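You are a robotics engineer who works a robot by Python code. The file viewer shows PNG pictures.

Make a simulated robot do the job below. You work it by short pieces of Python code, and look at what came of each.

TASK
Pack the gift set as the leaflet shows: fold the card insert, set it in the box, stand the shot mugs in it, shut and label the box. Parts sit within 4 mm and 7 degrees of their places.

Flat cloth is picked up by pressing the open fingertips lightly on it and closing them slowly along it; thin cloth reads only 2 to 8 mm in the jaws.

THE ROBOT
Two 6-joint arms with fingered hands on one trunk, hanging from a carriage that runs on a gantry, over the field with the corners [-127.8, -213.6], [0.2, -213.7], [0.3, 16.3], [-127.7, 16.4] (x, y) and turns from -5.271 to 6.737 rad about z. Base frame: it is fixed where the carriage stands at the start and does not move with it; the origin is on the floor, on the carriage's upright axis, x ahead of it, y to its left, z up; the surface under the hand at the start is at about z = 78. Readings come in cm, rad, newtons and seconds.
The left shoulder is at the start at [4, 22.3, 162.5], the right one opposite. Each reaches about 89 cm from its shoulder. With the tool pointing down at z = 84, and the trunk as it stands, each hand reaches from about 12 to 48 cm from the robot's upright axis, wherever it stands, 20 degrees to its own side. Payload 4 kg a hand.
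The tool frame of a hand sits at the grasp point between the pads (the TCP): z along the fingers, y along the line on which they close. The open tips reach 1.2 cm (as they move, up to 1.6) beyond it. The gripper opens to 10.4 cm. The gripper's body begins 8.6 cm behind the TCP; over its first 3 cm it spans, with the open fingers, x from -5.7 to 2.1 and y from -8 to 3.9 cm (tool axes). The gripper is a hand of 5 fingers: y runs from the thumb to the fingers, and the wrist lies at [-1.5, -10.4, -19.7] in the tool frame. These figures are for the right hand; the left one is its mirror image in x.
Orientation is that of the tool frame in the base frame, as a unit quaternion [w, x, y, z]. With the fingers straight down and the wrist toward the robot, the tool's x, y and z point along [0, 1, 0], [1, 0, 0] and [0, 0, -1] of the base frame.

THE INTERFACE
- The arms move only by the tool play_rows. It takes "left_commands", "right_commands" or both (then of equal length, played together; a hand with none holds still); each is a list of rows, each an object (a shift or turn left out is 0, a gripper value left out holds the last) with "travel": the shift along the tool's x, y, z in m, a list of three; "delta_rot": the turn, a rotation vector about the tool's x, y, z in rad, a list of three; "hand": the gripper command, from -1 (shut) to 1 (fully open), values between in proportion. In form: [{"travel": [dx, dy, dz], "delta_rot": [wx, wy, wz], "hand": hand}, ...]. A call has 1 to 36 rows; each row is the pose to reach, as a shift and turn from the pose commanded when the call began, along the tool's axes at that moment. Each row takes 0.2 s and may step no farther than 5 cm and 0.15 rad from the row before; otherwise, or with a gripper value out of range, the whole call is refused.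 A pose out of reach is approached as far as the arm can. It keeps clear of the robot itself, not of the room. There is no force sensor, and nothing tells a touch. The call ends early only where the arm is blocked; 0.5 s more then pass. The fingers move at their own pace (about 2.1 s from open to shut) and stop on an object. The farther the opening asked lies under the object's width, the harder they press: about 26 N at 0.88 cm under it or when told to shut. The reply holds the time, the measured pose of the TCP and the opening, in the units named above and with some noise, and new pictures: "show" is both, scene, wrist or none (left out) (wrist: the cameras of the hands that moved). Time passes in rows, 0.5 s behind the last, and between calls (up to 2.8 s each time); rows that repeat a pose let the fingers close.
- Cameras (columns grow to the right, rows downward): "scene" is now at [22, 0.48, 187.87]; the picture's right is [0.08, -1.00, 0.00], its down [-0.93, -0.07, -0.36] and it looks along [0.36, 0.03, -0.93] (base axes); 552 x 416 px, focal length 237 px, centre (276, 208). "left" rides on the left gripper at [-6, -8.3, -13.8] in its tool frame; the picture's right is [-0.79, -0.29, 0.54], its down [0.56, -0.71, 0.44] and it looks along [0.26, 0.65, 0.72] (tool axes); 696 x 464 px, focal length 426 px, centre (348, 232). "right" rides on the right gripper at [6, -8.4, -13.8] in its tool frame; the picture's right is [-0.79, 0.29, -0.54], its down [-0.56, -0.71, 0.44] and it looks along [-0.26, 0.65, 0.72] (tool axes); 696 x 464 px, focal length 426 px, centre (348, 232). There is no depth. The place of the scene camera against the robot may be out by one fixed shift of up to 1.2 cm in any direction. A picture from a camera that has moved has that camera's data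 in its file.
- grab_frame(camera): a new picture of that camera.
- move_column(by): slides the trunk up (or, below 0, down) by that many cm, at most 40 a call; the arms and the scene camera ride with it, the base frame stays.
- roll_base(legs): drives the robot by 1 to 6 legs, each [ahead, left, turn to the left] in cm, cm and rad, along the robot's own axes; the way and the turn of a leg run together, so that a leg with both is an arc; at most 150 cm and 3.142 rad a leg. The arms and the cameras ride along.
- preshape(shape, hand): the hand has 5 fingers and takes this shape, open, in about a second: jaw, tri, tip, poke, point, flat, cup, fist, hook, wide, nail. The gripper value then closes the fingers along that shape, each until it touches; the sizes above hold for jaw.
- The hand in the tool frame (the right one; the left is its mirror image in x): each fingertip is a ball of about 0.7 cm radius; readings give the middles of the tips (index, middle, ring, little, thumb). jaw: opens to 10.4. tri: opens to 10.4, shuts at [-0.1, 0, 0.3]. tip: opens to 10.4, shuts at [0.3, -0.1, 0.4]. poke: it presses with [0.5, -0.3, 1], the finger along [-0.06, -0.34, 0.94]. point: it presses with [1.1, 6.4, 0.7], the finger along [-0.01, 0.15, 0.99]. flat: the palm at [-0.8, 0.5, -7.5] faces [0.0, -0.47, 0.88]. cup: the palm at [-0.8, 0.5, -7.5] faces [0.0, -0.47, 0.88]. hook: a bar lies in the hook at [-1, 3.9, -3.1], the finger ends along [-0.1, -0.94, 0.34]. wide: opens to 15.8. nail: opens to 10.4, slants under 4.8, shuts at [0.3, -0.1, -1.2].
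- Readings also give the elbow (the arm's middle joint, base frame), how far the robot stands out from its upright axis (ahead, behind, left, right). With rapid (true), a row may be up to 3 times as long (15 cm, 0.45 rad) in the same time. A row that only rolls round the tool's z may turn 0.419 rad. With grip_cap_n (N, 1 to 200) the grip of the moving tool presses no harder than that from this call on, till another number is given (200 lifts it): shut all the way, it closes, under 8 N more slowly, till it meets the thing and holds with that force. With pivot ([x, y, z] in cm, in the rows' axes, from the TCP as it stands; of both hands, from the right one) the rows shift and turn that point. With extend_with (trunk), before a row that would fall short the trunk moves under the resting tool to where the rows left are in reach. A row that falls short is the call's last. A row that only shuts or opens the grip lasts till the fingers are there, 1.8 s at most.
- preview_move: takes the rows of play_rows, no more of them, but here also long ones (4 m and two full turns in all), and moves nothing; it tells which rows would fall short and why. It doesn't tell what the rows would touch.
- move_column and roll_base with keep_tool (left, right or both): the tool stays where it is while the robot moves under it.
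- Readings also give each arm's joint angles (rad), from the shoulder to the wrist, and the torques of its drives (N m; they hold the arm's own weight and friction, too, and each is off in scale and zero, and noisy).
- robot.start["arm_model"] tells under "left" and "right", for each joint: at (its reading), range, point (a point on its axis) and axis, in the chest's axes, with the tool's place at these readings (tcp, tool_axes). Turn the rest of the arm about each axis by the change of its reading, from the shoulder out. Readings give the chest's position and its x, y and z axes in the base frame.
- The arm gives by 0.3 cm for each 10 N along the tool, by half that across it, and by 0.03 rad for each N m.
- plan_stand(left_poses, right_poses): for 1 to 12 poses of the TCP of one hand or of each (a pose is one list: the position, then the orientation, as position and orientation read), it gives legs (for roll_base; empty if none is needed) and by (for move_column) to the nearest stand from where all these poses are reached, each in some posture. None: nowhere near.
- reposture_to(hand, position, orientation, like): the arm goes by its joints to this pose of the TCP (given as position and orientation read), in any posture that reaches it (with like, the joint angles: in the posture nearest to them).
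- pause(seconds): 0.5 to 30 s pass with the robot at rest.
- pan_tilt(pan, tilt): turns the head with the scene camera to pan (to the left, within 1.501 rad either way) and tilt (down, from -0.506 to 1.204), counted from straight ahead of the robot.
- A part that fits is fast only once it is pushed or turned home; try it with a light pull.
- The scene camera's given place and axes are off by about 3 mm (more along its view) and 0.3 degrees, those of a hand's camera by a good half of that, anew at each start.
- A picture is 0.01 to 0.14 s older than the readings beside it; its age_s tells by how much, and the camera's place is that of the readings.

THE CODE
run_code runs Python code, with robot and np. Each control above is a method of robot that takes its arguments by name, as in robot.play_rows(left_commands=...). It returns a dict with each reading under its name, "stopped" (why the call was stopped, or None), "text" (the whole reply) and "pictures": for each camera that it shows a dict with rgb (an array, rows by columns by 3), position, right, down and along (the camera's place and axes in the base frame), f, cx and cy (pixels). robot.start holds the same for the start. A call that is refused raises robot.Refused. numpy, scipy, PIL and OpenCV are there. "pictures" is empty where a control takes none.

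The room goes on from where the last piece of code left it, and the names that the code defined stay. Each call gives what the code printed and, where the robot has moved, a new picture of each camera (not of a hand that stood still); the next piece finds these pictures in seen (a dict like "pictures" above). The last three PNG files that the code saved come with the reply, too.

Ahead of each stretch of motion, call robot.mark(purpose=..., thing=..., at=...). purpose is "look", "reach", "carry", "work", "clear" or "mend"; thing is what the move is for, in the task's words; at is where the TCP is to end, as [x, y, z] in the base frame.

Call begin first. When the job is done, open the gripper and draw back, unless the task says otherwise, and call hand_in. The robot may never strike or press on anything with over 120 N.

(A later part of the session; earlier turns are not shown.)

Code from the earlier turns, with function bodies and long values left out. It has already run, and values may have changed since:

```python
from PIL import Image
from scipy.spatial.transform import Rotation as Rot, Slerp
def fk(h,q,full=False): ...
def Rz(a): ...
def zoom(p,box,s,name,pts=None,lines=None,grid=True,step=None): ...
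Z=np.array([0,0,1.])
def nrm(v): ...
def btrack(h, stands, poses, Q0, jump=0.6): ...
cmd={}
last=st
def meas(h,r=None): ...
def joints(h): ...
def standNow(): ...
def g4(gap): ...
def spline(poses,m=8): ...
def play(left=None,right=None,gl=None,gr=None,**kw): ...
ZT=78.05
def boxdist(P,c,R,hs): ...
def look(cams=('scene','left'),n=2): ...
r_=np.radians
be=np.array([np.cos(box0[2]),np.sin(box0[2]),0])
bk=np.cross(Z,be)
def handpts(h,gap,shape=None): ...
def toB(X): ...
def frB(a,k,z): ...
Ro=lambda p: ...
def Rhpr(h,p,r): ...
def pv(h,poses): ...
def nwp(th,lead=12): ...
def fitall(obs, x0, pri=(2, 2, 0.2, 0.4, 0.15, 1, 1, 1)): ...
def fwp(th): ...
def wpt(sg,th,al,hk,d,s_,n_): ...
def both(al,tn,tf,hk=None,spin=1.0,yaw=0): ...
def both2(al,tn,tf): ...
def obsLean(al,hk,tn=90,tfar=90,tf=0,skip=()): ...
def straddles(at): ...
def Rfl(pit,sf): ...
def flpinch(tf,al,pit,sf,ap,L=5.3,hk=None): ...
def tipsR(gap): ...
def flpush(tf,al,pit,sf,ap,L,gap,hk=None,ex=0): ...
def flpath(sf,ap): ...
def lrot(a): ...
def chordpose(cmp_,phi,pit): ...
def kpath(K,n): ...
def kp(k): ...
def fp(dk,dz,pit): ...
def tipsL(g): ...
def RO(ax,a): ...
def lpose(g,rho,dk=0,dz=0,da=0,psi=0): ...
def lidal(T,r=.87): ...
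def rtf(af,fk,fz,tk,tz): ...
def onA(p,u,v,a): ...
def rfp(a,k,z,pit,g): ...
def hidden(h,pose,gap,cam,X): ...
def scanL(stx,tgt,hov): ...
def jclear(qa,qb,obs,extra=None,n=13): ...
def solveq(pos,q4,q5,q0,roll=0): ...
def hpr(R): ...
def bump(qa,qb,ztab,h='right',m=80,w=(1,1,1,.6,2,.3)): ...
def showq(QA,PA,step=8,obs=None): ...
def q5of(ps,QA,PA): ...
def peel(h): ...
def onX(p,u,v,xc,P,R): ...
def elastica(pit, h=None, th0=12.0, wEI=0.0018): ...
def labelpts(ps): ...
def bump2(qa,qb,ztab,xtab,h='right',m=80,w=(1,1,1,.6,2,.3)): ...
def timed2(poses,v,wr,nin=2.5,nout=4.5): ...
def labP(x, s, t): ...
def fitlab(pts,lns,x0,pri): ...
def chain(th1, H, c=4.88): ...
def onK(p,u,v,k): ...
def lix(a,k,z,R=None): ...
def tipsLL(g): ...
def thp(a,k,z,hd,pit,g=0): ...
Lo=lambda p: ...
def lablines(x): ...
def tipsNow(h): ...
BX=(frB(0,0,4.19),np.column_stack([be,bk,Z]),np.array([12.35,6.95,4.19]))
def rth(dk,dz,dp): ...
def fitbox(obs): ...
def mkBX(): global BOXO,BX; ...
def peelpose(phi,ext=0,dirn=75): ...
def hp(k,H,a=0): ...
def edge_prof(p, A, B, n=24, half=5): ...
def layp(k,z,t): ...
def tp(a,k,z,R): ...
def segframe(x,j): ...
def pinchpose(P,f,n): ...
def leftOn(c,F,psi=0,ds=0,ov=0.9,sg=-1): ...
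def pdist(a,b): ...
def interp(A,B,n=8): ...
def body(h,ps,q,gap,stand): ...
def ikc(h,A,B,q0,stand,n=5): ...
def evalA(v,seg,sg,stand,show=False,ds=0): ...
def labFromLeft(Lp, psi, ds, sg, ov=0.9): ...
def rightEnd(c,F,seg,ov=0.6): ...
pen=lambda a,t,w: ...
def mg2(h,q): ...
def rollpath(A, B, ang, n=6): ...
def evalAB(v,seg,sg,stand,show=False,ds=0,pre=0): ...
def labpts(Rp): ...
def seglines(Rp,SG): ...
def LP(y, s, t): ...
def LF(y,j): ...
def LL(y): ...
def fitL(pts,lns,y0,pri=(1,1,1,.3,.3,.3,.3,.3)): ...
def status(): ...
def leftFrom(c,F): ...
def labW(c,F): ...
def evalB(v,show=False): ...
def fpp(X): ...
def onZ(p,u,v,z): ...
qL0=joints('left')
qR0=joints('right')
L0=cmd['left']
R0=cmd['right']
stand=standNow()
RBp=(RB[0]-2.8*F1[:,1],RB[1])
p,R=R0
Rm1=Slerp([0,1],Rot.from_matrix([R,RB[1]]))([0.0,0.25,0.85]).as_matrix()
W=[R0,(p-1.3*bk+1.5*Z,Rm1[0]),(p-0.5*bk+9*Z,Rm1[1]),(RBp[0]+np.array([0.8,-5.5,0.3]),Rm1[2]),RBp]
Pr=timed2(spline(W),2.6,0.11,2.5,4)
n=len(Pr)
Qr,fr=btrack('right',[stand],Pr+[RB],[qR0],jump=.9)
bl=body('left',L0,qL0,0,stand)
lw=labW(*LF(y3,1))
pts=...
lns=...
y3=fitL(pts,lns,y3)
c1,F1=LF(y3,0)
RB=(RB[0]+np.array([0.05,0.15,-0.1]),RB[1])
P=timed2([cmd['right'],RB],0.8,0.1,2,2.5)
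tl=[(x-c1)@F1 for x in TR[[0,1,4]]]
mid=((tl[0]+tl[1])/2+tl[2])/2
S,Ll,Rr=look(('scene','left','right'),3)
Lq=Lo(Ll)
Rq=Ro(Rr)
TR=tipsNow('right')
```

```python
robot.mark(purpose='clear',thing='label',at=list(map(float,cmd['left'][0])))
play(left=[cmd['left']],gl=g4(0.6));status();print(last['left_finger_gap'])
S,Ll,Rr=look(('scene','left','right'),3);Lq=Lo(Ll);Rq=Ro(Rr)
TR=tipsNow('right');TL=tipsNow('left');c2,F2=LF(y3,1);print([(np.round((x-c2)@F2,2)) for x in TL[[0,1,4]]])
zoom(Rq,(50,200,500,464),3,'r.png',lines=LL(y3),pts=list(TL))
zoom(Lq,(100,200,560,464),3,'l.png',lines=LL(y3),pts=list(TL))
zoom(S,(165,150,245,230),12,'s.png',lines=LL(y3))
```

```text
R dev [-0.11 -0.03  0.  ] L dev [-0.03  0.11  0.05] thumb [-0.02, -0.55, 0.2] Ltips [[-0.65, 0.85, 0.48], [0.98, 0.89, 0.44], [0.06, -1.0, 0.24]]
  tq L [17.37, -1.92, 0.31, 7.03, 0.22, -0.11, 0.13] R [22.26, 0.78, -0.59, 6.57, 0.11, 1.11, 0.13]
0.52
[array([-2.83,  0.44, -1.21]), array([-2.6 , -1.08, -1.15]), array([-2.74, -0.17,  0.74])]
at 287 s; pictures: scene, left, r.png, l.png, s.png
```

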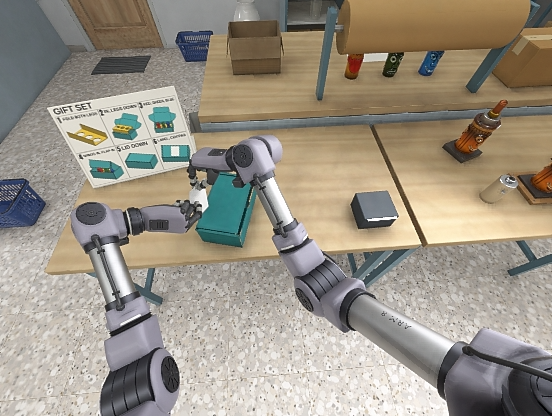

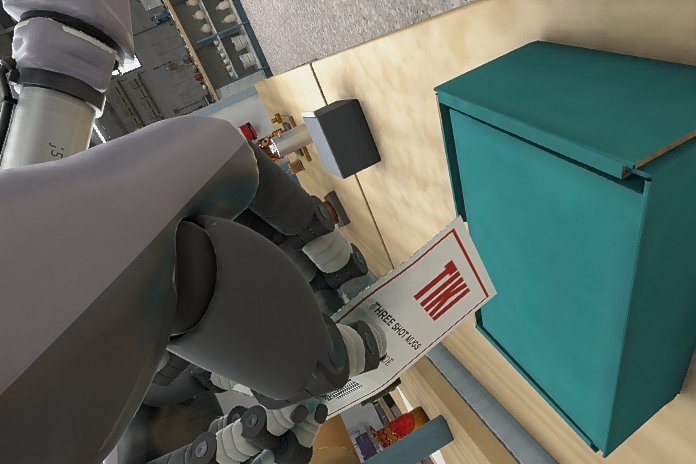

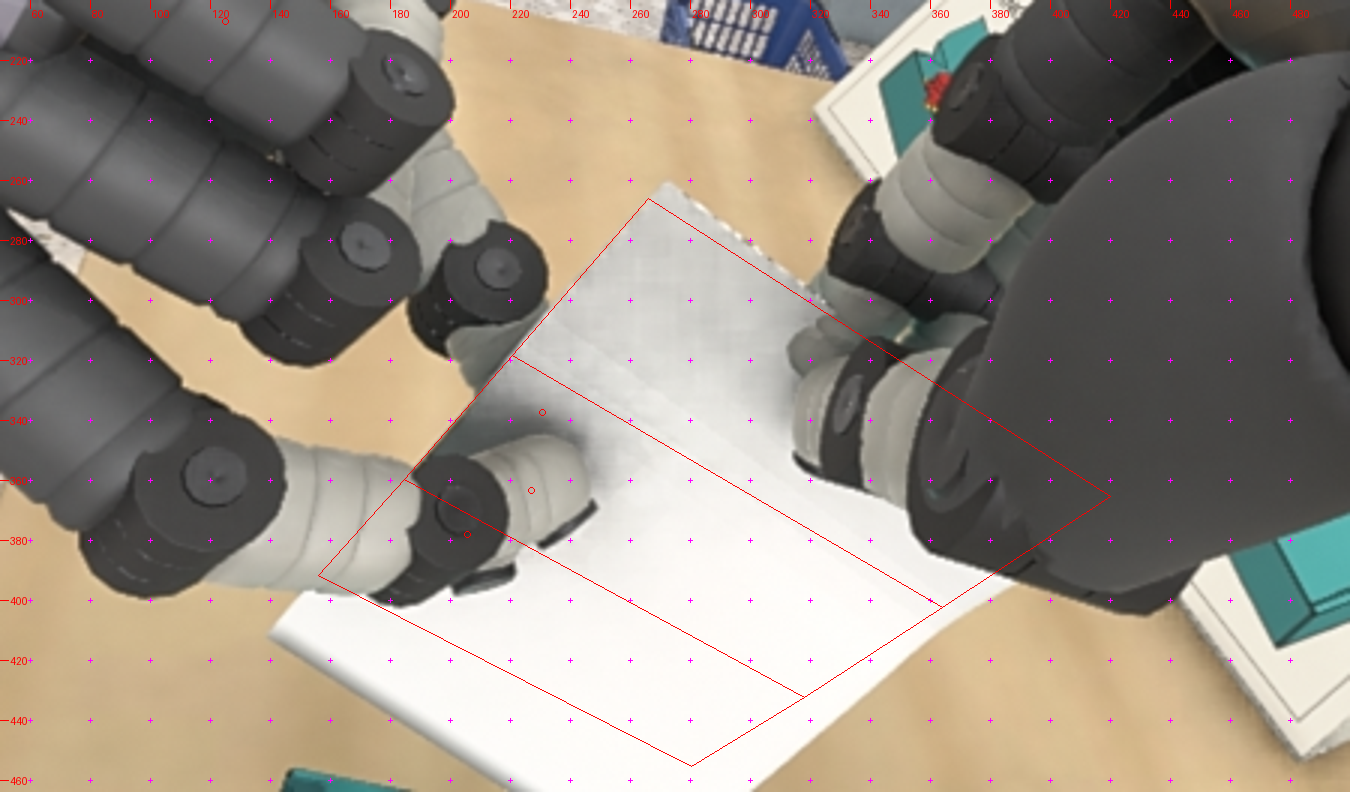

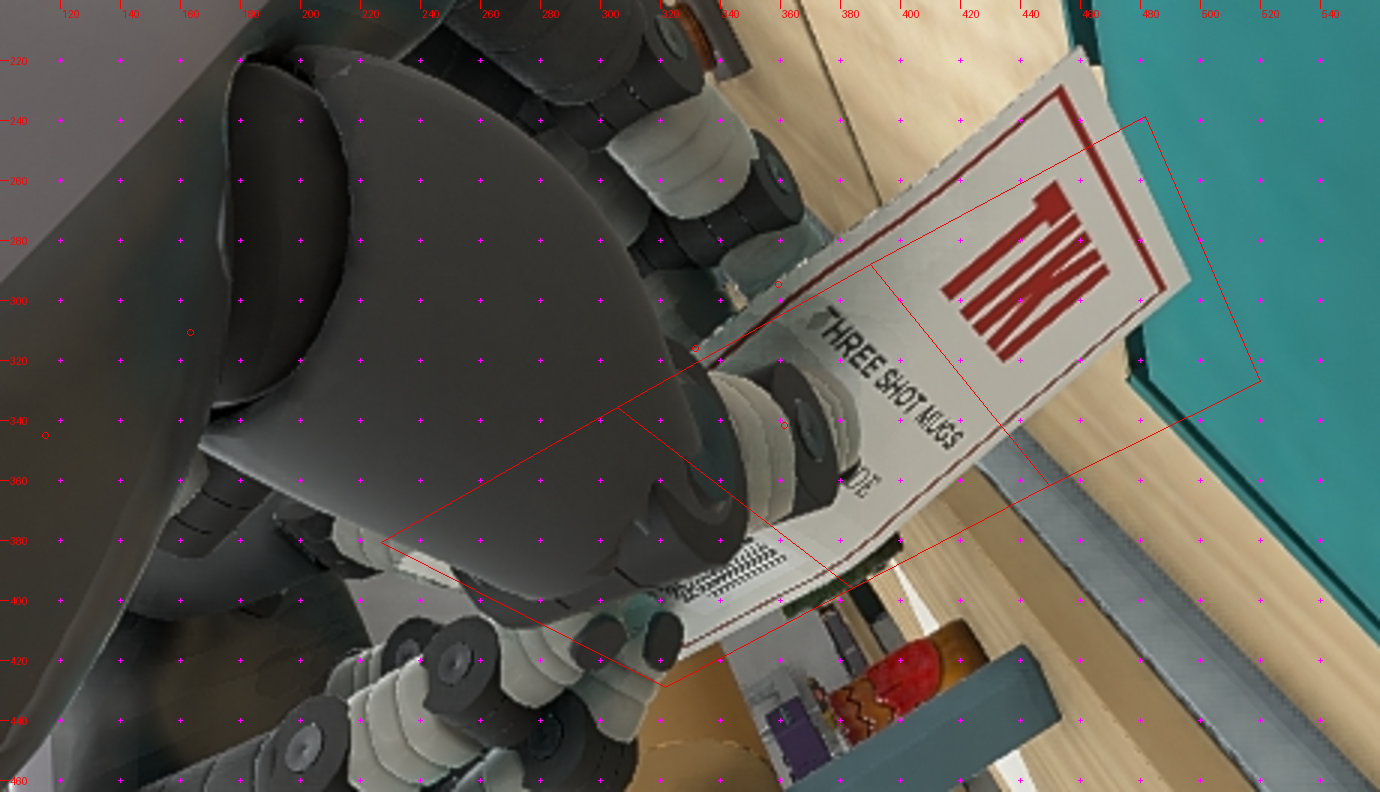

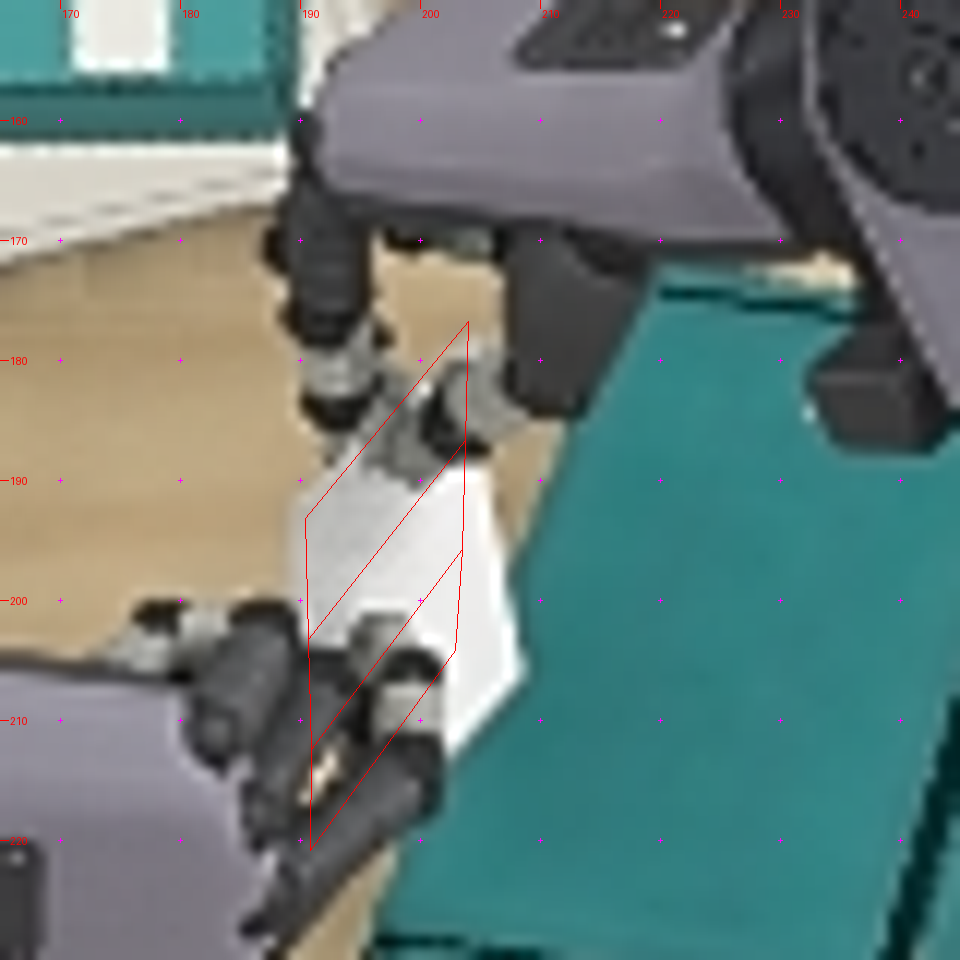

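```python
u2=F2@nrm(np.array([-0.47,0.88,-0.1]));Lst=cmd['left'];LOG=[]
def snap(tag):
    a,b=look(('left','right'),2);LOG.append((tag,a,b,meas('left'),meas('right'),np.array(last['left_joint torques']),np.array(last['right_joint torques']),np.array(last['left_fingertips']),np.array(last['right_fingertips'])))
    e=LOG[-1];print(tag,'Ldev %.2f Rdev %.2f'%((e[3][0]-cmd['left'][0])@u2,(e[4][0]-cmd['right'][0])@u2),'idx',e[7][0],'tqL',e[5],'tqR',e[6])
    px=b['rgb'][408:414,148:154].mean((0,1));return px
print(snap(0))
robot.mark(purpose='clear',thing='label',at=list(map(float,Lst[0]+1.2*u2)))
for d_ in(0.35,0.7,1.05):
    play(left=[(Lst[0]+d_*u2,Lst[1])]);px=snap(d_);print(px)
    if px[2]<170:break
def sheet(L,name):
    im=Image.new('RGB',(480*len(L),960))
    for i,e in enumerate(L):
        im.paste(Image.fromarray(e[2]['rgb']).crop((110,224,350,464)).resize((480,480),Image.BICUBIC),(480*i,0));im.paste(Image.fromarray(e[1]['rgb']).crop((280,190,520,430)).resize((480,480),Image.BICUBIC),(480*i,480))
    im.save(name)
sheet(LOG,'s.png')
```

```text
0 Ldev 0.01 Rdev 0.05 idx [-0.65  0.85  0.48] tqL [17.37 -1.92  0.31  7.03  0.22 -0.11  0.13] tqR [22.26  0.78 -0.59  6.57  0.11  1.11  0.13]
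[227.72 226.   221.47]
0.35 Ldev -0.01 Rdev 0.08 idx [-0.54  0.61  0.49] tqL [17.11 -1.07  0.34  6.19 -0.02 -0.32  0.17] tqR [22.69  0.57 -0.46  7.1  -0.05  1.46  0.09]
[203.89 176.94 135.11]
at 287 s; pictures: scene, s.png
```

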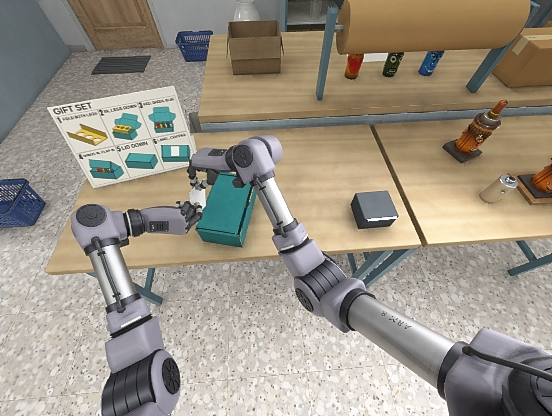

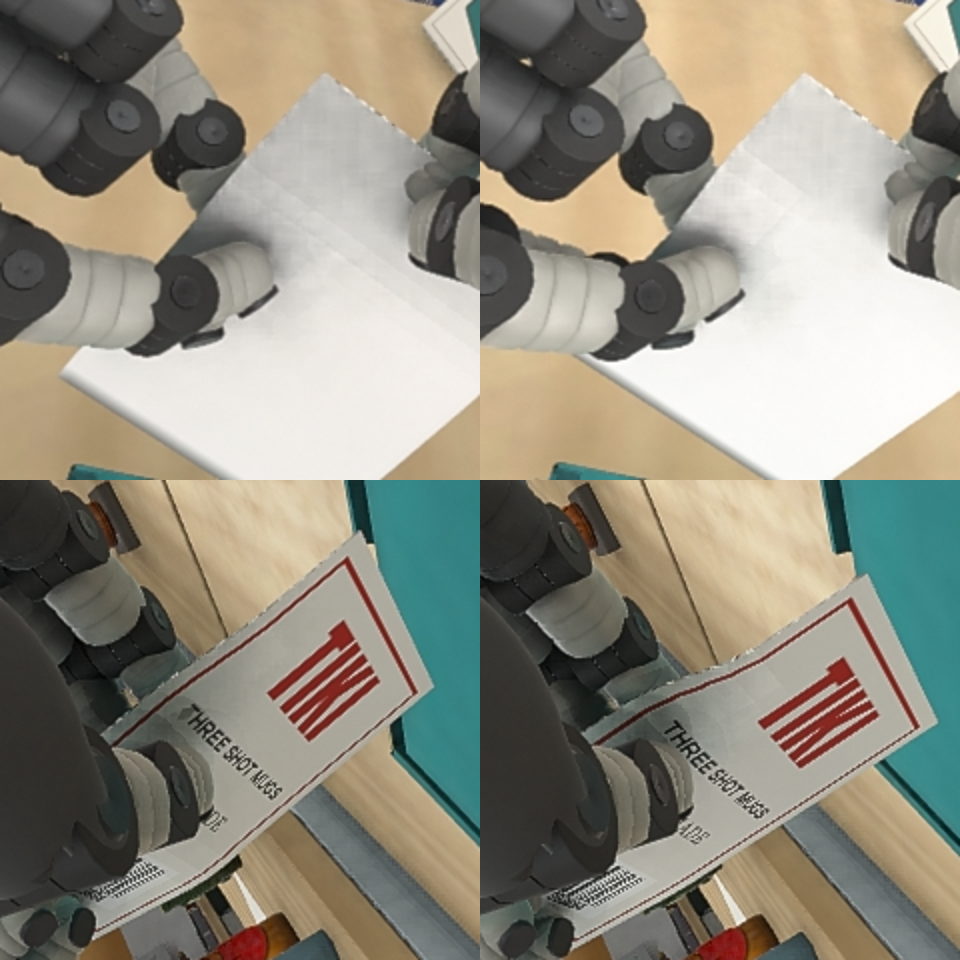

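```python
def Fest(h,tq,tq0,at=None):
    q=joints(h);p,R,pts,axs=fk(h,q,True);st=standNow();Rs=Rz(st[2]);o=np.array([st[0],st[1],st[3]])
    X=meas(h)[0] if at is None else at
    J=np.array([np.cross(Rs@a,X-(Rs@b+o))/100 for a,b in zip(axs,pts)])
    d=(np.array(tq)-np.array(tq0))[[0,1,3,4,5,6]];w=np.array([1,1,1.5,4,4,6.])
    return np.linalg.lstsq(J*w[:,None],d*w,rcond=None)[0]   # force that the arm exerts
tL0=[19.49,-3.28,0.27,7.63,0.73,0.34,0.0];tR0=[20.31,-0.17,-0.83,5.8,0.31,0.63,0.13]
for e in LOG:
    fl,fr=Fest('left',e[5],tL0),Fest('right',e[6],tR0);print(e[0],'L',fl@F2,'R',fr@F2,'along',fl@u2,fr@u2)
S,Ll,Rr=look(('scene','left','right'),4);Lq=Lo(Ll);Rq=Ro(Rr)
zoom(Rq,(110,240,420,464),4,'r.png');zoom(Lq,(280,200,530,440),4,'l.png')
```

```text
0 L [-1.66  2.63 -0.18] R [ 1.38 -2.62  0.14] along 3.09894921205333 -2.9589876005753606
0.35 L [-2.27  3.92 -0.14] R [ 2.38 -3.3   1.18] along 4.520687546815903 -4.134091341909602
at 287 s; pictures: r.png, l.png
```

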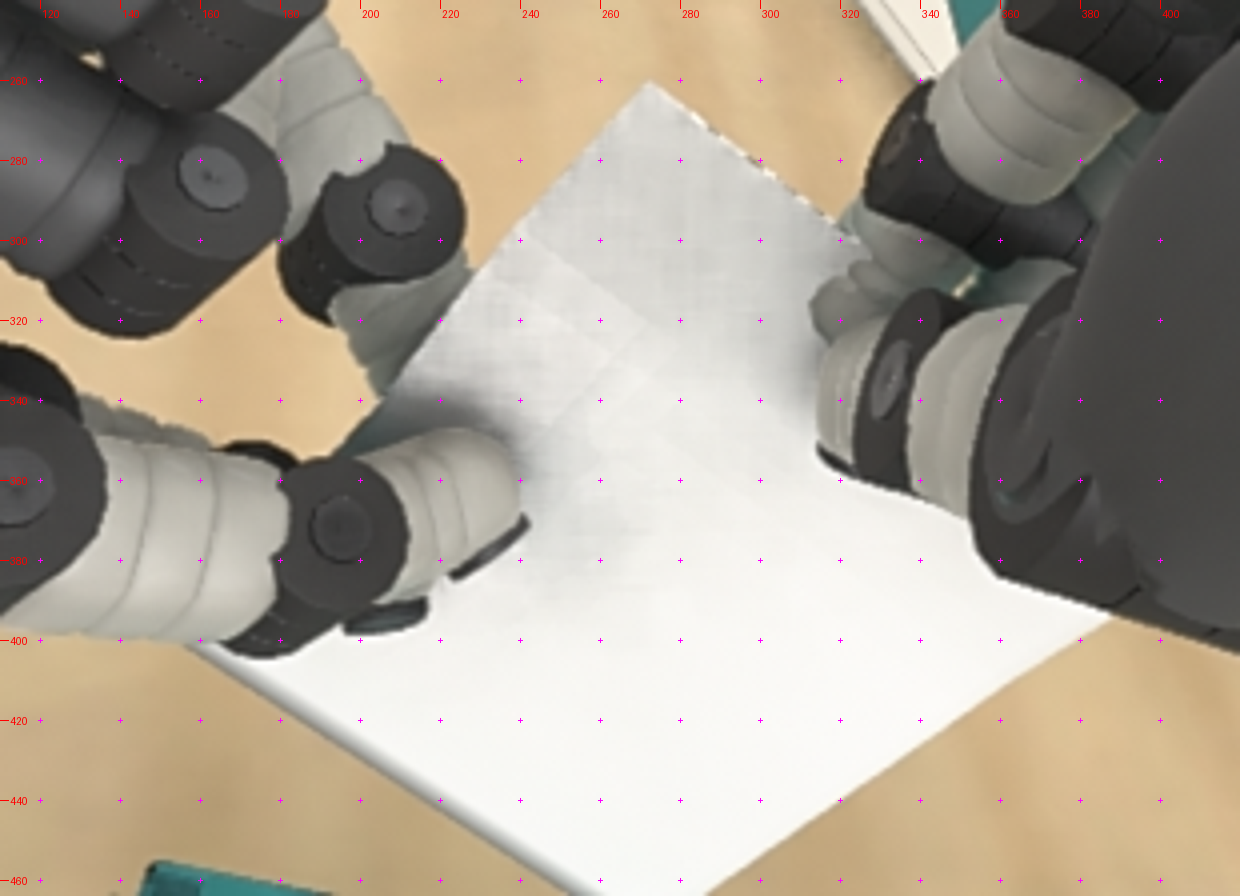

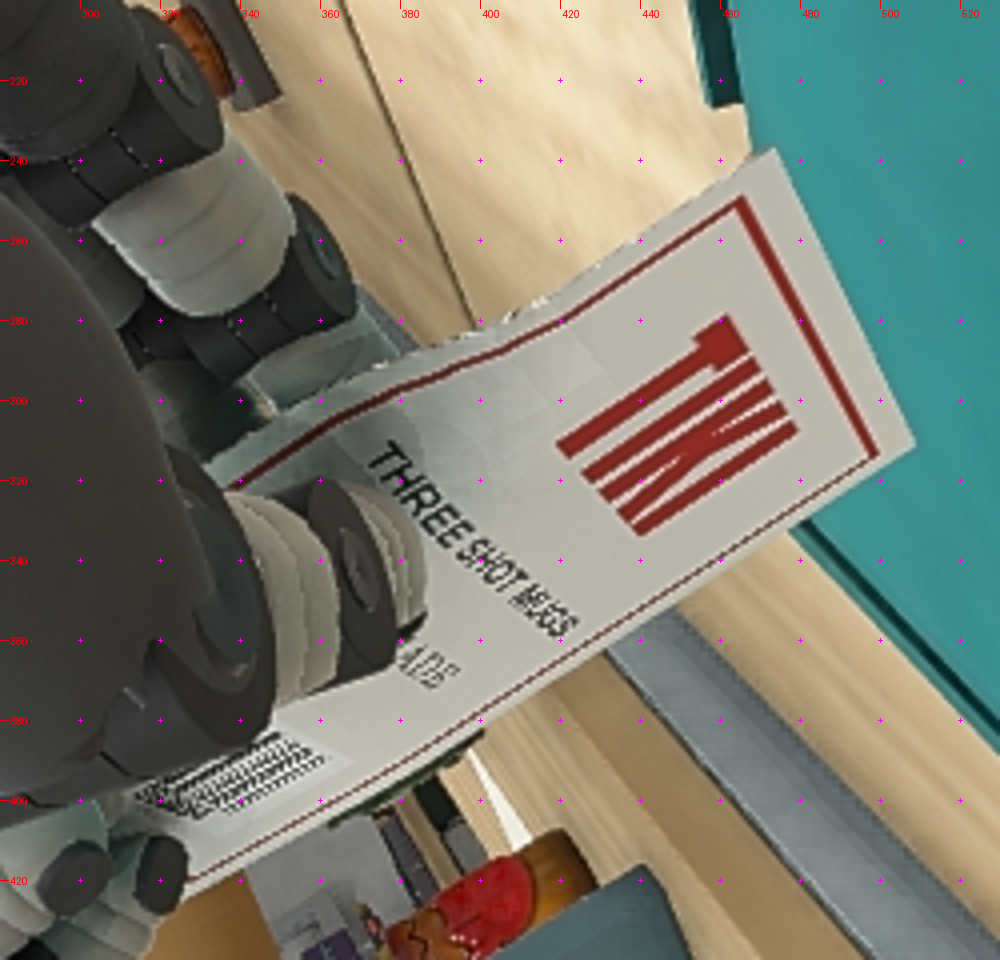

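```python
def pullF():
    fl,fr=Fest('left',last['left_joint torques'],tL0),Fest('right',last['right_joint torques'],tR0);f=(fl-fr)/2;print('   F',np.round(fl@F2,1),np.round(fr@F2,1),'along %.1f'%(f@u2));return f@u2
fprev=4.3
for d_ in(0.7,1.05,1.4):
    play(left=[(Lst[0]+d_*u2,Lst[1])]);snap(d_);f=pullF()
    if f<fprev-1.5 or f>9:break
    fprev=f
sheet(LOG[-3:],'s.png')
```

```text
0.7 Ldev -0.04 Rdev 0.11 idx [-0.6   0.84  0.48] tqL [15.96 -1.04  0.34  6.15 -0.1  -0.48  0.2 ] tqR [23.34  1.12 -0.35  7.41 -0.02  1.49  0.14]
   F [-2.5  4.7 -0.7] [ 2.2 -4.6  0.3] along 5.2
1.05 Ldev 0.12 Rdev 0.01 idx [-0.65  1.12  0.38] tqL [19.27 -3.02  0.27  7.22  0.58  0.34  0.01] tqR [19.93 -0.52 -0.59  5.9   0.26  0.66  0.15]
   F [0.5 0.8 0.1] [0.1 0.3 0.3] along 0.1
at 289 s; pictures: scene, left, s.png
```

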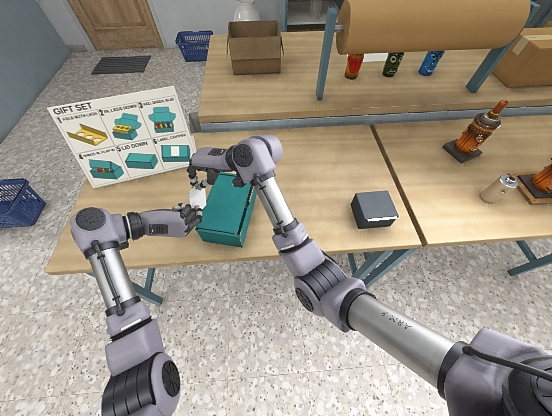

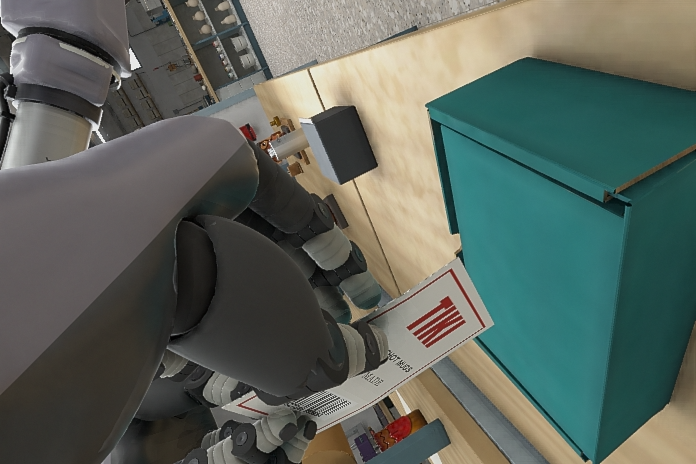

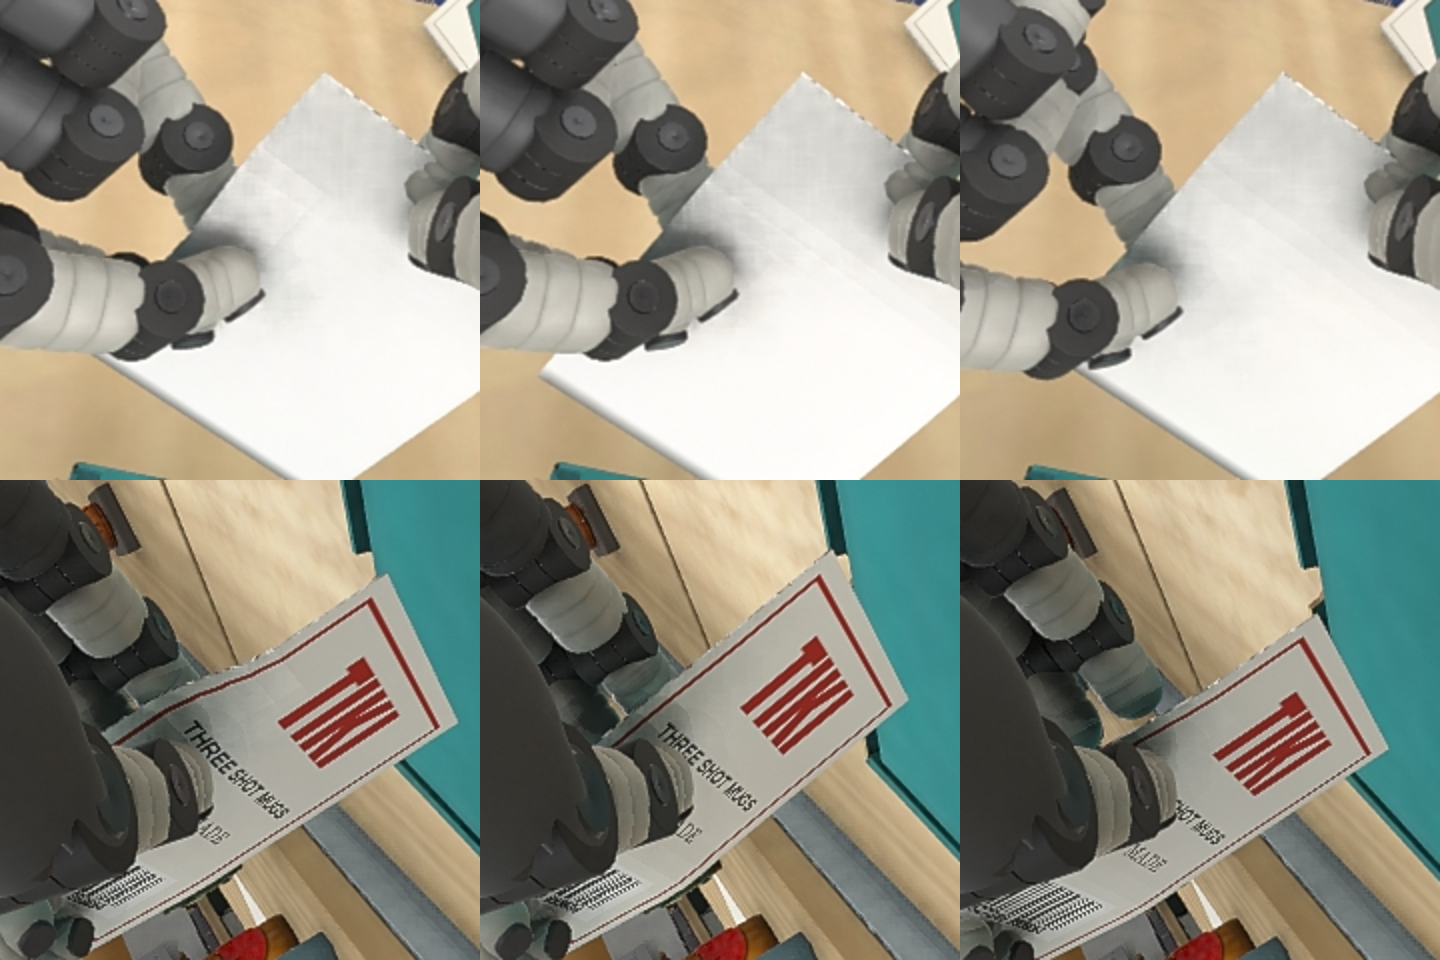

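```python
qL0=joints('left');qR0=joints('right');L0=cmd['left'];R0=cmd['right'];stand=standNow()
DL=0.85;KF2=5.78+DL
LT=np.array([[-0.67,0.3,0.41],[0.98,0.33,0.35],[0.0,-0.6,0.22]])
def lpin(a,k,z,R):
    T=LT@R.T;i=np.argmin(T[:,2]);return frB(a,k,z)-T[i],R
for hd in(-20,-10,0):
  for pit in(42,50,58):
    for ro in(20,35,50):
        R=Rhpr(hd,pit,ro);ps=lpin(-0.4,KF2-2.5,8.4,R)
        Q,f=btrack('left',[stand],interp(L0,ps,5),[qL0],jump=1.3)
        if f[0]>=0:continue
        L=handpts('left',0);P=L[:,:3]@R.T+ps[0];T=LT@R.T
        print((hd,pit,ro),Q[-1,0],'tips dz',np.round(T[:,2]-T[:,2].min(),2),'thumb slope %.0f'%np.degrees(np.arcsin(-(R@[0,.54,.84])[2])),'cam',toB(ps[0]+R@[-6,-8.3,-13.8]))
```

```text
(-10, 42, 20) [ 0.79 -0.28  0.65  1.34 -0.63 -1.87] tips dz [0.33 0.81 0.  ] thumb slope 11 cam [-16.78  -0.05  10.88]
(-10, 50, 20) [ 0.8  -0.32  0.68  1.   -0.63 -1.55] tips dz [0.25 0.68 0.  ] thumb slope 19 cam [-16.27  -0.02  13.17]
(-10, 58, 20) [ 0.87 -0.35  0.61  0.77 -0.65 -1.33] tips dz [0.17 0.53 0.  ] thumb slope 26 cam [-15.45   0.04  15.37]
(0, 42, 20) [ 0.66 -0.36  0.85  1.1  -0.45 -1.68] tips dz [0.33 0.81 0.  ] thumb slope 11 cam [-15.8   -2.83  10.88]
(0, 42, 35) [ 0.73 -0.33  0.77  1.09 -0.61 -1.85] tips dz [0.14 0.9  0.  ] thumb slope 13 cam [-16.71  -0.48  10.54]
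(0, 42, 50) [ 0.83 -0.29  0.66  1.08 -0.75 -2.03] tips dz [0.   0.99 0.08] thumb slope 18 cam [-17.65   3.06  10.77]
(0, 50, 20) [ 0.69 -0.4   0.83  0.72 -0.48 -1.31] tips dz [0.25 0.68 0.  ] thumb slope 19 cam [-15.31  -2.71  13.17]
(0, 50, 35) [ 0.77 -0.36  0.74  0.83 -0.63 -1.58] tips dz [0.08 0.75 0.  ] thumb slope 21 cam [-16.26  -0.37  12.87]
(0, 50, 50) [ 0.9  -0.31  0.57  0.91 -0.77 -1.83] tips dz [0.   0.87 0.1 ] thumb slope 25 cam [-17.17   3.18  13.11]
(0, 58, 35) [ 0.86 -0.38  0.63  0.65 -0.66 -1.37] tips dz [0.03 0.59 0.  ] thumb slope 29 cam [-15.5   -0.17  15.12]
at 289 s; pictures: none, as the robot has not moved
```

```python
for o in[(0,42,50),(4,42,52),(4,42,58),(0,40,52),(6,44,56),(2,44,50)]:
    R=Rhpr(*o);ps=lpin(-0.4,KF2-2.4,7.5,R);Q,f=btrack('left',[stand],interp(L0,ps,5),[qL0],jump=1.3);T=LT@R.T
    L=handpts('left',0);P=L[:,:3]@R.T+lpin(-0.4,KF2-2.4,8.4,R)[0];dd=boxdist(P,BX[0]+DL/2*bk,BX[1],BX[2]+[0,DL/2,0])-L[:,3]
    print(o,f,Q[-1,0],'tips',np.round((T-T[np.argmin(T[:,2])])@np.column_stack([be,bk,Z]),2).tolist(),'clr',np.round(np.sort(dd)[:8],1),np.argsort(dd)[:8])
# label in the right pinch
S,Ll,Rr=look(('scene','left','right'),4);Lq=Lo(Ll);Rq=Ro(Rr)
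zoom(Rq,(110,240,420,464),4,'r.png');zoom(Lq,(200,200,530,464),4,'l.png')
```

```text
(0, 42, 50) [-1] [ 0.87 -0.28  0.56  1.16 -0.73 -2.11] tips [[0.0, 0.0, 0.0], [0.54, 1.2, 0.99], [-0.45, 1.04, 0.08]] clr [-0.8 -0.5 -0.4 -0.   0.4  0.4  0.9  1.2] [34  6 33 32  5 13 31  4]
(4, 42, 52) [-1] [ 0.79 -0.31  0.68  1.03 -0.69 -2.01] tips [[0.0, 0.0, 0.0], [0.49, 1.2, 1.02], [-0.5, 1.02, 0.11]] clr [-0.7 -0.5 -0.3  0.1  0.3  0.5  1.   1.1] [34  6 33 32  5 13 31  4]
(4, 42, 58) [-1] [ 0.84 -0.3   0.62  1.01 -0.74 -2.08] tips [[0.0, 0.0, 0.0], [0.59, 1.09, 1.09], [-0.42, 1.04, 0.19]] clr [-0.6 -0.5 -0.2  0.3  0.3  0.5  1.   1.2] [34  6 33 32  5 13  4 31]
(0, 40, 52) [-1] [ 0.88 -0.27  0.53  1.22 -0.74 -2.2 ] tips [[0.0, 0.0, 0.0], [0.54, 1.16, 1.05], [-0.43, 1.05, 0.1]] clr [-0.7 -0.5 -0.4 -0.   0.3  0.5  0.8  1.1] [34  6 33 32  5 13 31  4]
(6, 44, 56) [-1] [ 0.81 -0.33  0.68  0.91 -0.71 -1.95] tips [[0.0, 0.0, 0.0], [0.55, 1.16, 1.04], [-0.48, 1.02, 0.17]] clr [-0.7 -0.5 -0.2  0.3  0.3  0.5  1.1  1.3] [34  6 33 32  5 13  4 12]
(2, 44, 50) [-1] [ 0.83 -0.3   0.63  1.04 -0.71 -1.98] tips [[0.0, 0.0, 0.0], [0.53, 1.23, 0.96], [-0.49, 1.03, 0.09]] clr [-0.8 -0.5 -0.3  0.1  0.4  0.4  1.1  1.2] [34  6 33 32  5 13 31  4]
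at 289 s; pictures: r.png, l.png
```

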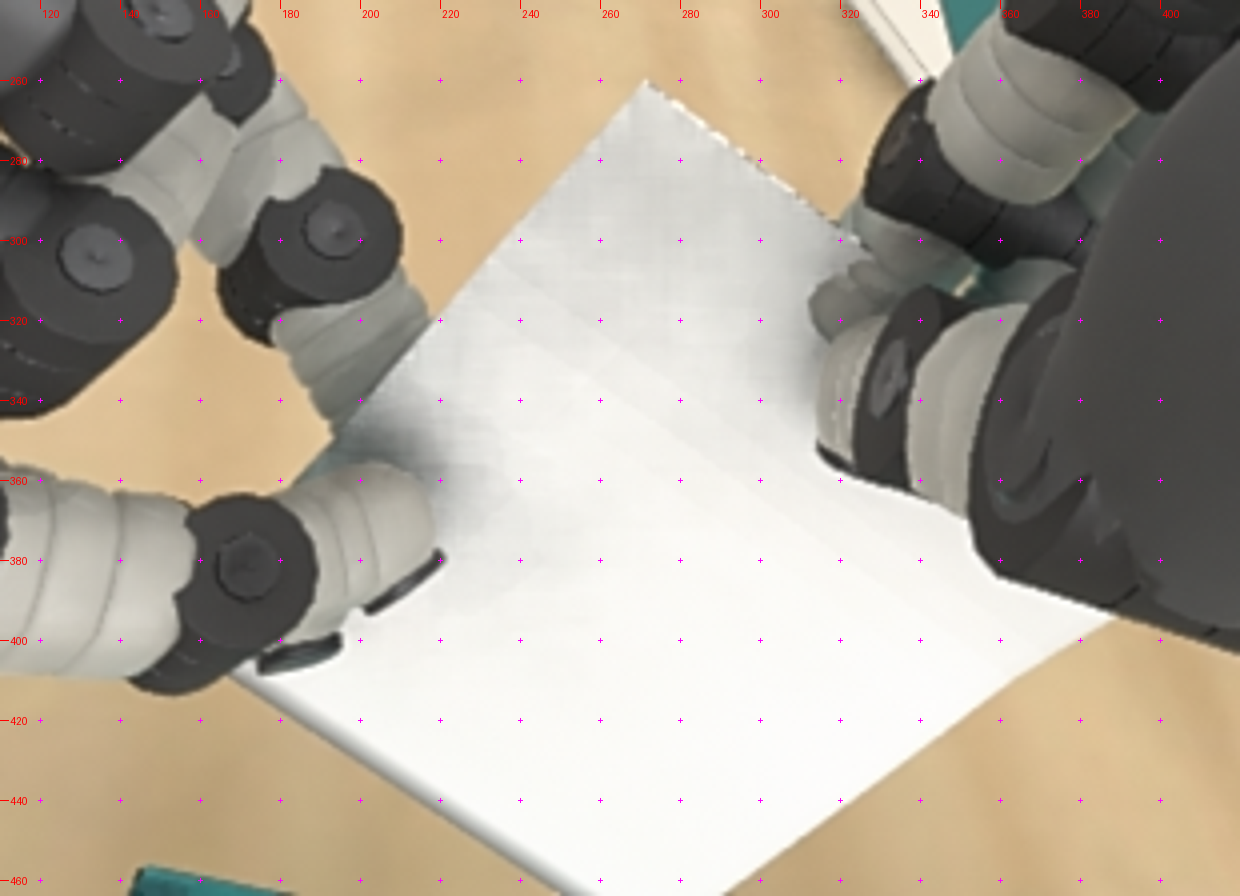

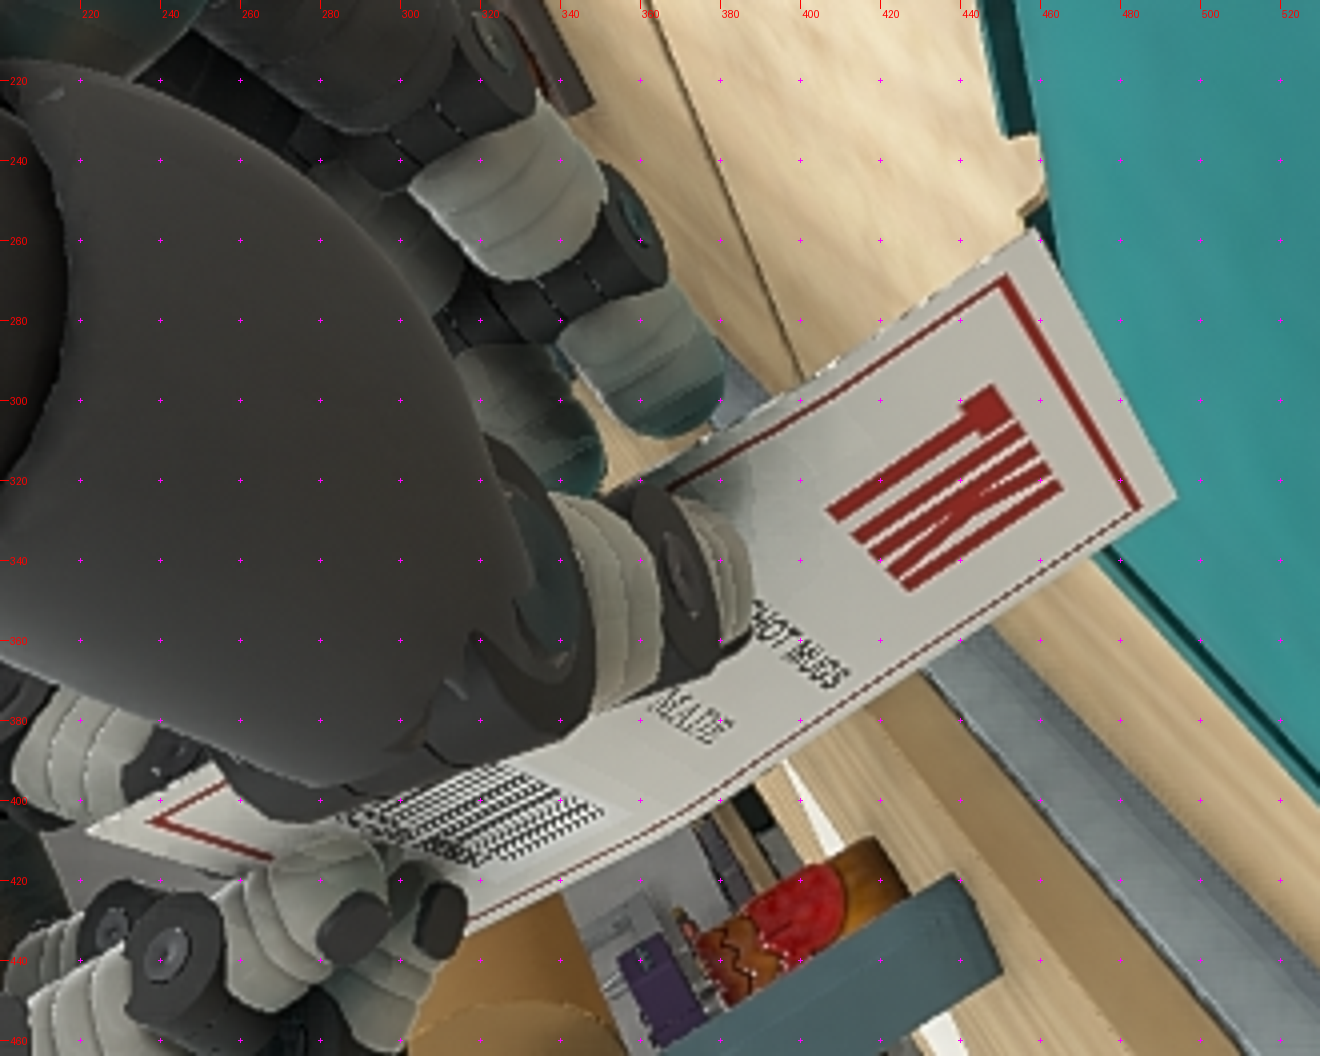

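```python
pts=[(Lq,(1,-1),(458.5,256.5)),(Lq,(1,1),(494,324)),(Lq,(0,-1),(221,407.5)),(Rq,(0,-1),(271.5,260))]
lns=[(Lq,(1/3,-1),(2/3,-1),(380,307)),(Lq,(2/3,1),(1,1),(450,354)),(Lq,(1/3,1),(2/3,1),(400,385.5)),(Lq,(0,1),(1/3,1),(330,425)),(Lq,(0,-1),(0,1),(262,418.5)),
     (Rq,(0,-1),(0,1),(315,292)),(Rq,(0,-1),(1/3,-1),(240,296)),(Rq,(1/3,-1),(2/3,-1),(200,340)),(Rq,(1,-1),(1,1),(180,416)),(Rq,(1,-1),(1,1),(255,463)),(Rq,(0,1),(1/3,1),(385,397)),(Rq,(1/3,1),(2/3,1),(340,427)),(Rq,(2/3,1),(1,1),(295,462))]
y4=fitL(pts,lns,y3);c1,F1=LF(y4,0);TR=tipsNow('right');print([(np.round((x-c1)@F1,2)) for x in TR[[0,1,4]]])
pm,Rm=meas('right');SR=((c1-pm)@Rm,Rm.T@F1);print(SR)
def rightFor(a,k,H,th,yaw=0):
    # hinge 1 at (a,k), H over the lid, first segment th below the horizontal
    Q=Rot.from_rotvec([0,0,r_(yaw)]).as_matrix();et=Q@be;es=Q@(bk*np.cos(r_(th))-Z*np.sin(r_(th)));F=np.column_stack([et,es,np.cross(et,es)])
    R=F@SR[1].T;return frB(a,k,8.3+H)-1.89*es-R@SR[0],R
print(hpr(rightFor(0,0,3,45)[1]))
RL3=Rhpr(0,42,52)
p,R=R0;pl,Rl_=L0
Wl=[L0,(pl-2.2*F2[:,0],Rl_),(pl-4.0*F2[:,0]+np.array([0,0,-1.0]),Rl_),lpin(-8.5,KF2-1.6,12.5,RL3),lpin(-6.2,KF2-2.2,10.2,RL3)]
Pl=timed2(spline(Wl),1.3,0.07,2,4)
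Wr=[R0,rightFor(-0.8,KF2-4.4,9.0,55),rightFor(0,KF2-4.6,6.4,46),rightFor(0,KF2-5.6,5,45),rightFor(0,KF2-6.38,4,45),rightFor(0,KF2-6.92,3,45)]
Pr=[R0]*4+timed2(spline(Wr),1.1,0.07,2.5,4);n=max(len(Pl),len(Pr));print(len(Pl),len(Pr));Pl+=[Pl[-1]]*(n-len(Pl));Pr+=[Pr[-1]]*(n-len(Pr))
Ql,fl=btrack('left',[stand],Pl,[qL0],jump=.9);Qr,fr=btrack('right',[stand],Pr,[qR0],jump=.9);print(fl,fr)
BXl=(BX[0]+DL/2*bk,BX[1],BX[2]+[0,DL/2,0])
for i in range(n):
    bl=body('left',Pl[i],Ql[i,0],0.5,stand);br=body('right',Pr[i],Qr[i,0],0,stand);F=Pr[i][1]@SR[1];c=Pr[i][0]+Pr[i][1]@SR[0]
    y=np.r_[c-1.89*F[:,1],Rot.from_matrix(F).as_rotvec(),-0.35*np.hypot(*F[:2,1]),-0.05];PW=np.array([LP(y,s_,t_) for s_ in np.linspace(0,1,7) for t_ in(-1,-.5,0,1)]);PW[:,2]=np.maximum(PW[:,2],ZT+8.3)
    print(i,'hh %.1f lab-left %.1f'%(pdist(bl,br),pdist(bl,(PW,np.zeros(len(PW))))),'box l %.1f r %.1f'%((boxdist(bl[0],*BXl)-bl[1]).min(),(boxdist(br[0],*BXl)-br[1]).min()),'far',toB(LP(y,1,0)),Ql[i,0,:3],Qr[i,0,:2])
pv('left',Pl+[lpin(-0.4,KF2-2.4,10,RL3),lpin(-0.4,KF2-2.4,7.5,RL3)]);pv('right',Pr)
```

```text
res [ 0.1 -0.2  0.2  0.3 -1.   0.1 -0.   0.2 -0.2  0.5 -0.1 -0.3 -0.7 -0.6 -0.1  0.4  0.1 -0.5  0.1  0.3 -0.4] bends [-7.27  1.93] shift [ 0.13 -0.17  0.09]
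[array([-0.85, -1.21,  0.51]), array([ 0.79, -1.16,  0.46]), array([-0.21, -1.14, -0.47])]
(array([-0.24, -0.35,  1.39]), array([[-0.99,  0.01, -0.1 ],
       [-0.1 , -0.25,  0.96],
       [-0.02,  0.97,  0.25]]))
[77. 31. -4.]
26 22
[-1] [-1]
0 hh 4.3 lab-left 0.1 box l 9.7 r 14.8 far [-8.82  5.59 13.96] [ 0.76 -0.15  1.21] [ 0.7  -0.12]
1 hh 5.0 lab-left 0.6 box l 10.0 r 14.8 far [-8.82  5.59 13.96] [ 0.73 -0.14  1.27] [ 0.7  -0.12]
2 hh 6.2 lab-left 1.7 box l 10.1 r 14.8 far [-8.82  5.59 13.96] [ 0.7  -0.12  1.33] [ 0.7  -0.12]
3 hh 7.4 lab-left 2.4 box l 9.7 r 14.8 far [-8.82  5.59 13.96] [ 0.67 -0.11  1.36] [ 0.7  -0.12]
4 hh 7.8 lab-left 2.6 box l 8.9 r 14.7 far [-8.43  5.53 13.93] [ 0.65 -0.11  1.37] [ 0.7  -0.11]
5 hh 8.3 lab-left 3.1 box l 8.5 r 14.6 far [-7.54  5.39 13.82] [ 0.63 -0.11  1.38] [ 0.69 -0.08]
6 hh 8.8 lab-left 3.7 box l 8.2 r 14.3 far [-6.31  5.19 13.53] [ 0.61 -0.11  1.39] [ 0.67 -0.05]
7 hh 9.1 lab-left 4.5 box l 8.0 r 13.8 far [-5.15  5.01 13.12] [ 0.6  -0.11  1.4 ] [ 0.65 -0.01]
8 hh 9.4 lab-left 5.2 box l 7.7 r 13.2 far [-4.06  4.86 12.63] [ 0.58 -0.12  1.41] [0.64 0.02]
9 hh 9.6 lab-left 5.8 box l 7.5 r 12.6 far [-3.05  4.78 12.06] [ 0.57 -0.13  1.42] [0.62 0.05]
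10 hh 9.7 lab-left 6.4 box l 7.3 r 11.8 far [-2.15  4.77 11.46] [ 0.56 -0.13  1.43] [0.61 0.09]
11 hh 9.9 lab-left 6.8 box l 7.2 r 11.0 far [-1.41  4.87 10.87] [ 0.54 -0.14  1.44] [0.59 0.12]
12 hh 10.0 lab-left 7.1 box l 7.0 r 10.2 far [-0.85  5.05 10.34] [ 0.53 -0.16  1.45] [0.58 0.15]
13 hh 10.0 lab-left 7.3 box l 6.8 r 9.3 far [-0.45  5.35  9.74] [ 0.52 -0.17  1.46] [0.58 0.17]
14 hh 9.9 lab-left 7.3 box l 6.6 r 8.2 far [-0.17  5.63  8.98] [ 0.51 -0.18  1.46] [0.58 0.18]
15 hh 9.8 lab-left 7.4 box l 6.3 r 7.1 far [-0.01  5.67  8.16] [ 0.5  -0.19  1.46] [0.58 0.2 ]
16 hh 9.7 lab-left 7.5 box l 6.0 r 6.1 far [0.01 5.26 7.36] [ 0.49 -0.21  1.46] [0.58 0.21]
17 hh 9.7 lab-left 7.4 box l 5.6 r 5.3 far [0.   4.63 6.56] [ 0.49 -0.23  1.46] [0.57 0.22]
18 hh 9.6 lab-left 7.3 box l 5.2 r 4.5 far [0.   4.04 5.81] [ 0.48 -0.24  1.44] [0.56 0.23]
19 hh 9.1 lab-left 7.0 box l 4.6 r 3.9 far [-0.    3.68  5.23] [ 0.49 -0.26  1.42] [0.56 0.23]
20 hh 8.3 lab-left 6.3 box l 3.7 r 3.6 far [-0.    3.49  4.85] [ 0.5  -0.28  1.37] [0.56 0.23]
21 hh 7.5 lab-left 5.0 box l 2.8 r 3.4 far [-0.    3.42  4.71] [ 0.52 -0.28  1.31] [0.56 0.24]
22 hh 6.7 lab-left 3.9 box l 2.0 r 3.4 far [-0.    3.42  4.71] [ 0.53 -0.29  1.26] [0.56 0.24]
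23 hh 6.2 lab-left 3.0 box l 1.4 r 3.4 far [-0.    3.42  4.71] [ 0.55 -0.29  1.21] [0.56 0.24]
24 hh 5.8 lab-left 2.5 box l 1.1 r 3.4 far [-0.    3.42  4.71] [ 0.56 -0.29  1.19] [0.56 0.24]
25 hh 5.7 lab-left 2.3 box l 1.0 r 3.4 far [-0.    3.42  4.71] [ 0.56 -0.29  1.18] [0.56 0.24]
preview left 28 left hand would fall short: row 21, 22, 23, 24, 25, 26, 27 (row 21: the arm would meet the robot's body; short by 1.3 cm and 0.07 rad; another posture of the arm reaches the last pose; with extend_with the robot looks for a place from which the rows are in reach)
preview right 26 every row is in reach
at 289 s; pictures: scene
```

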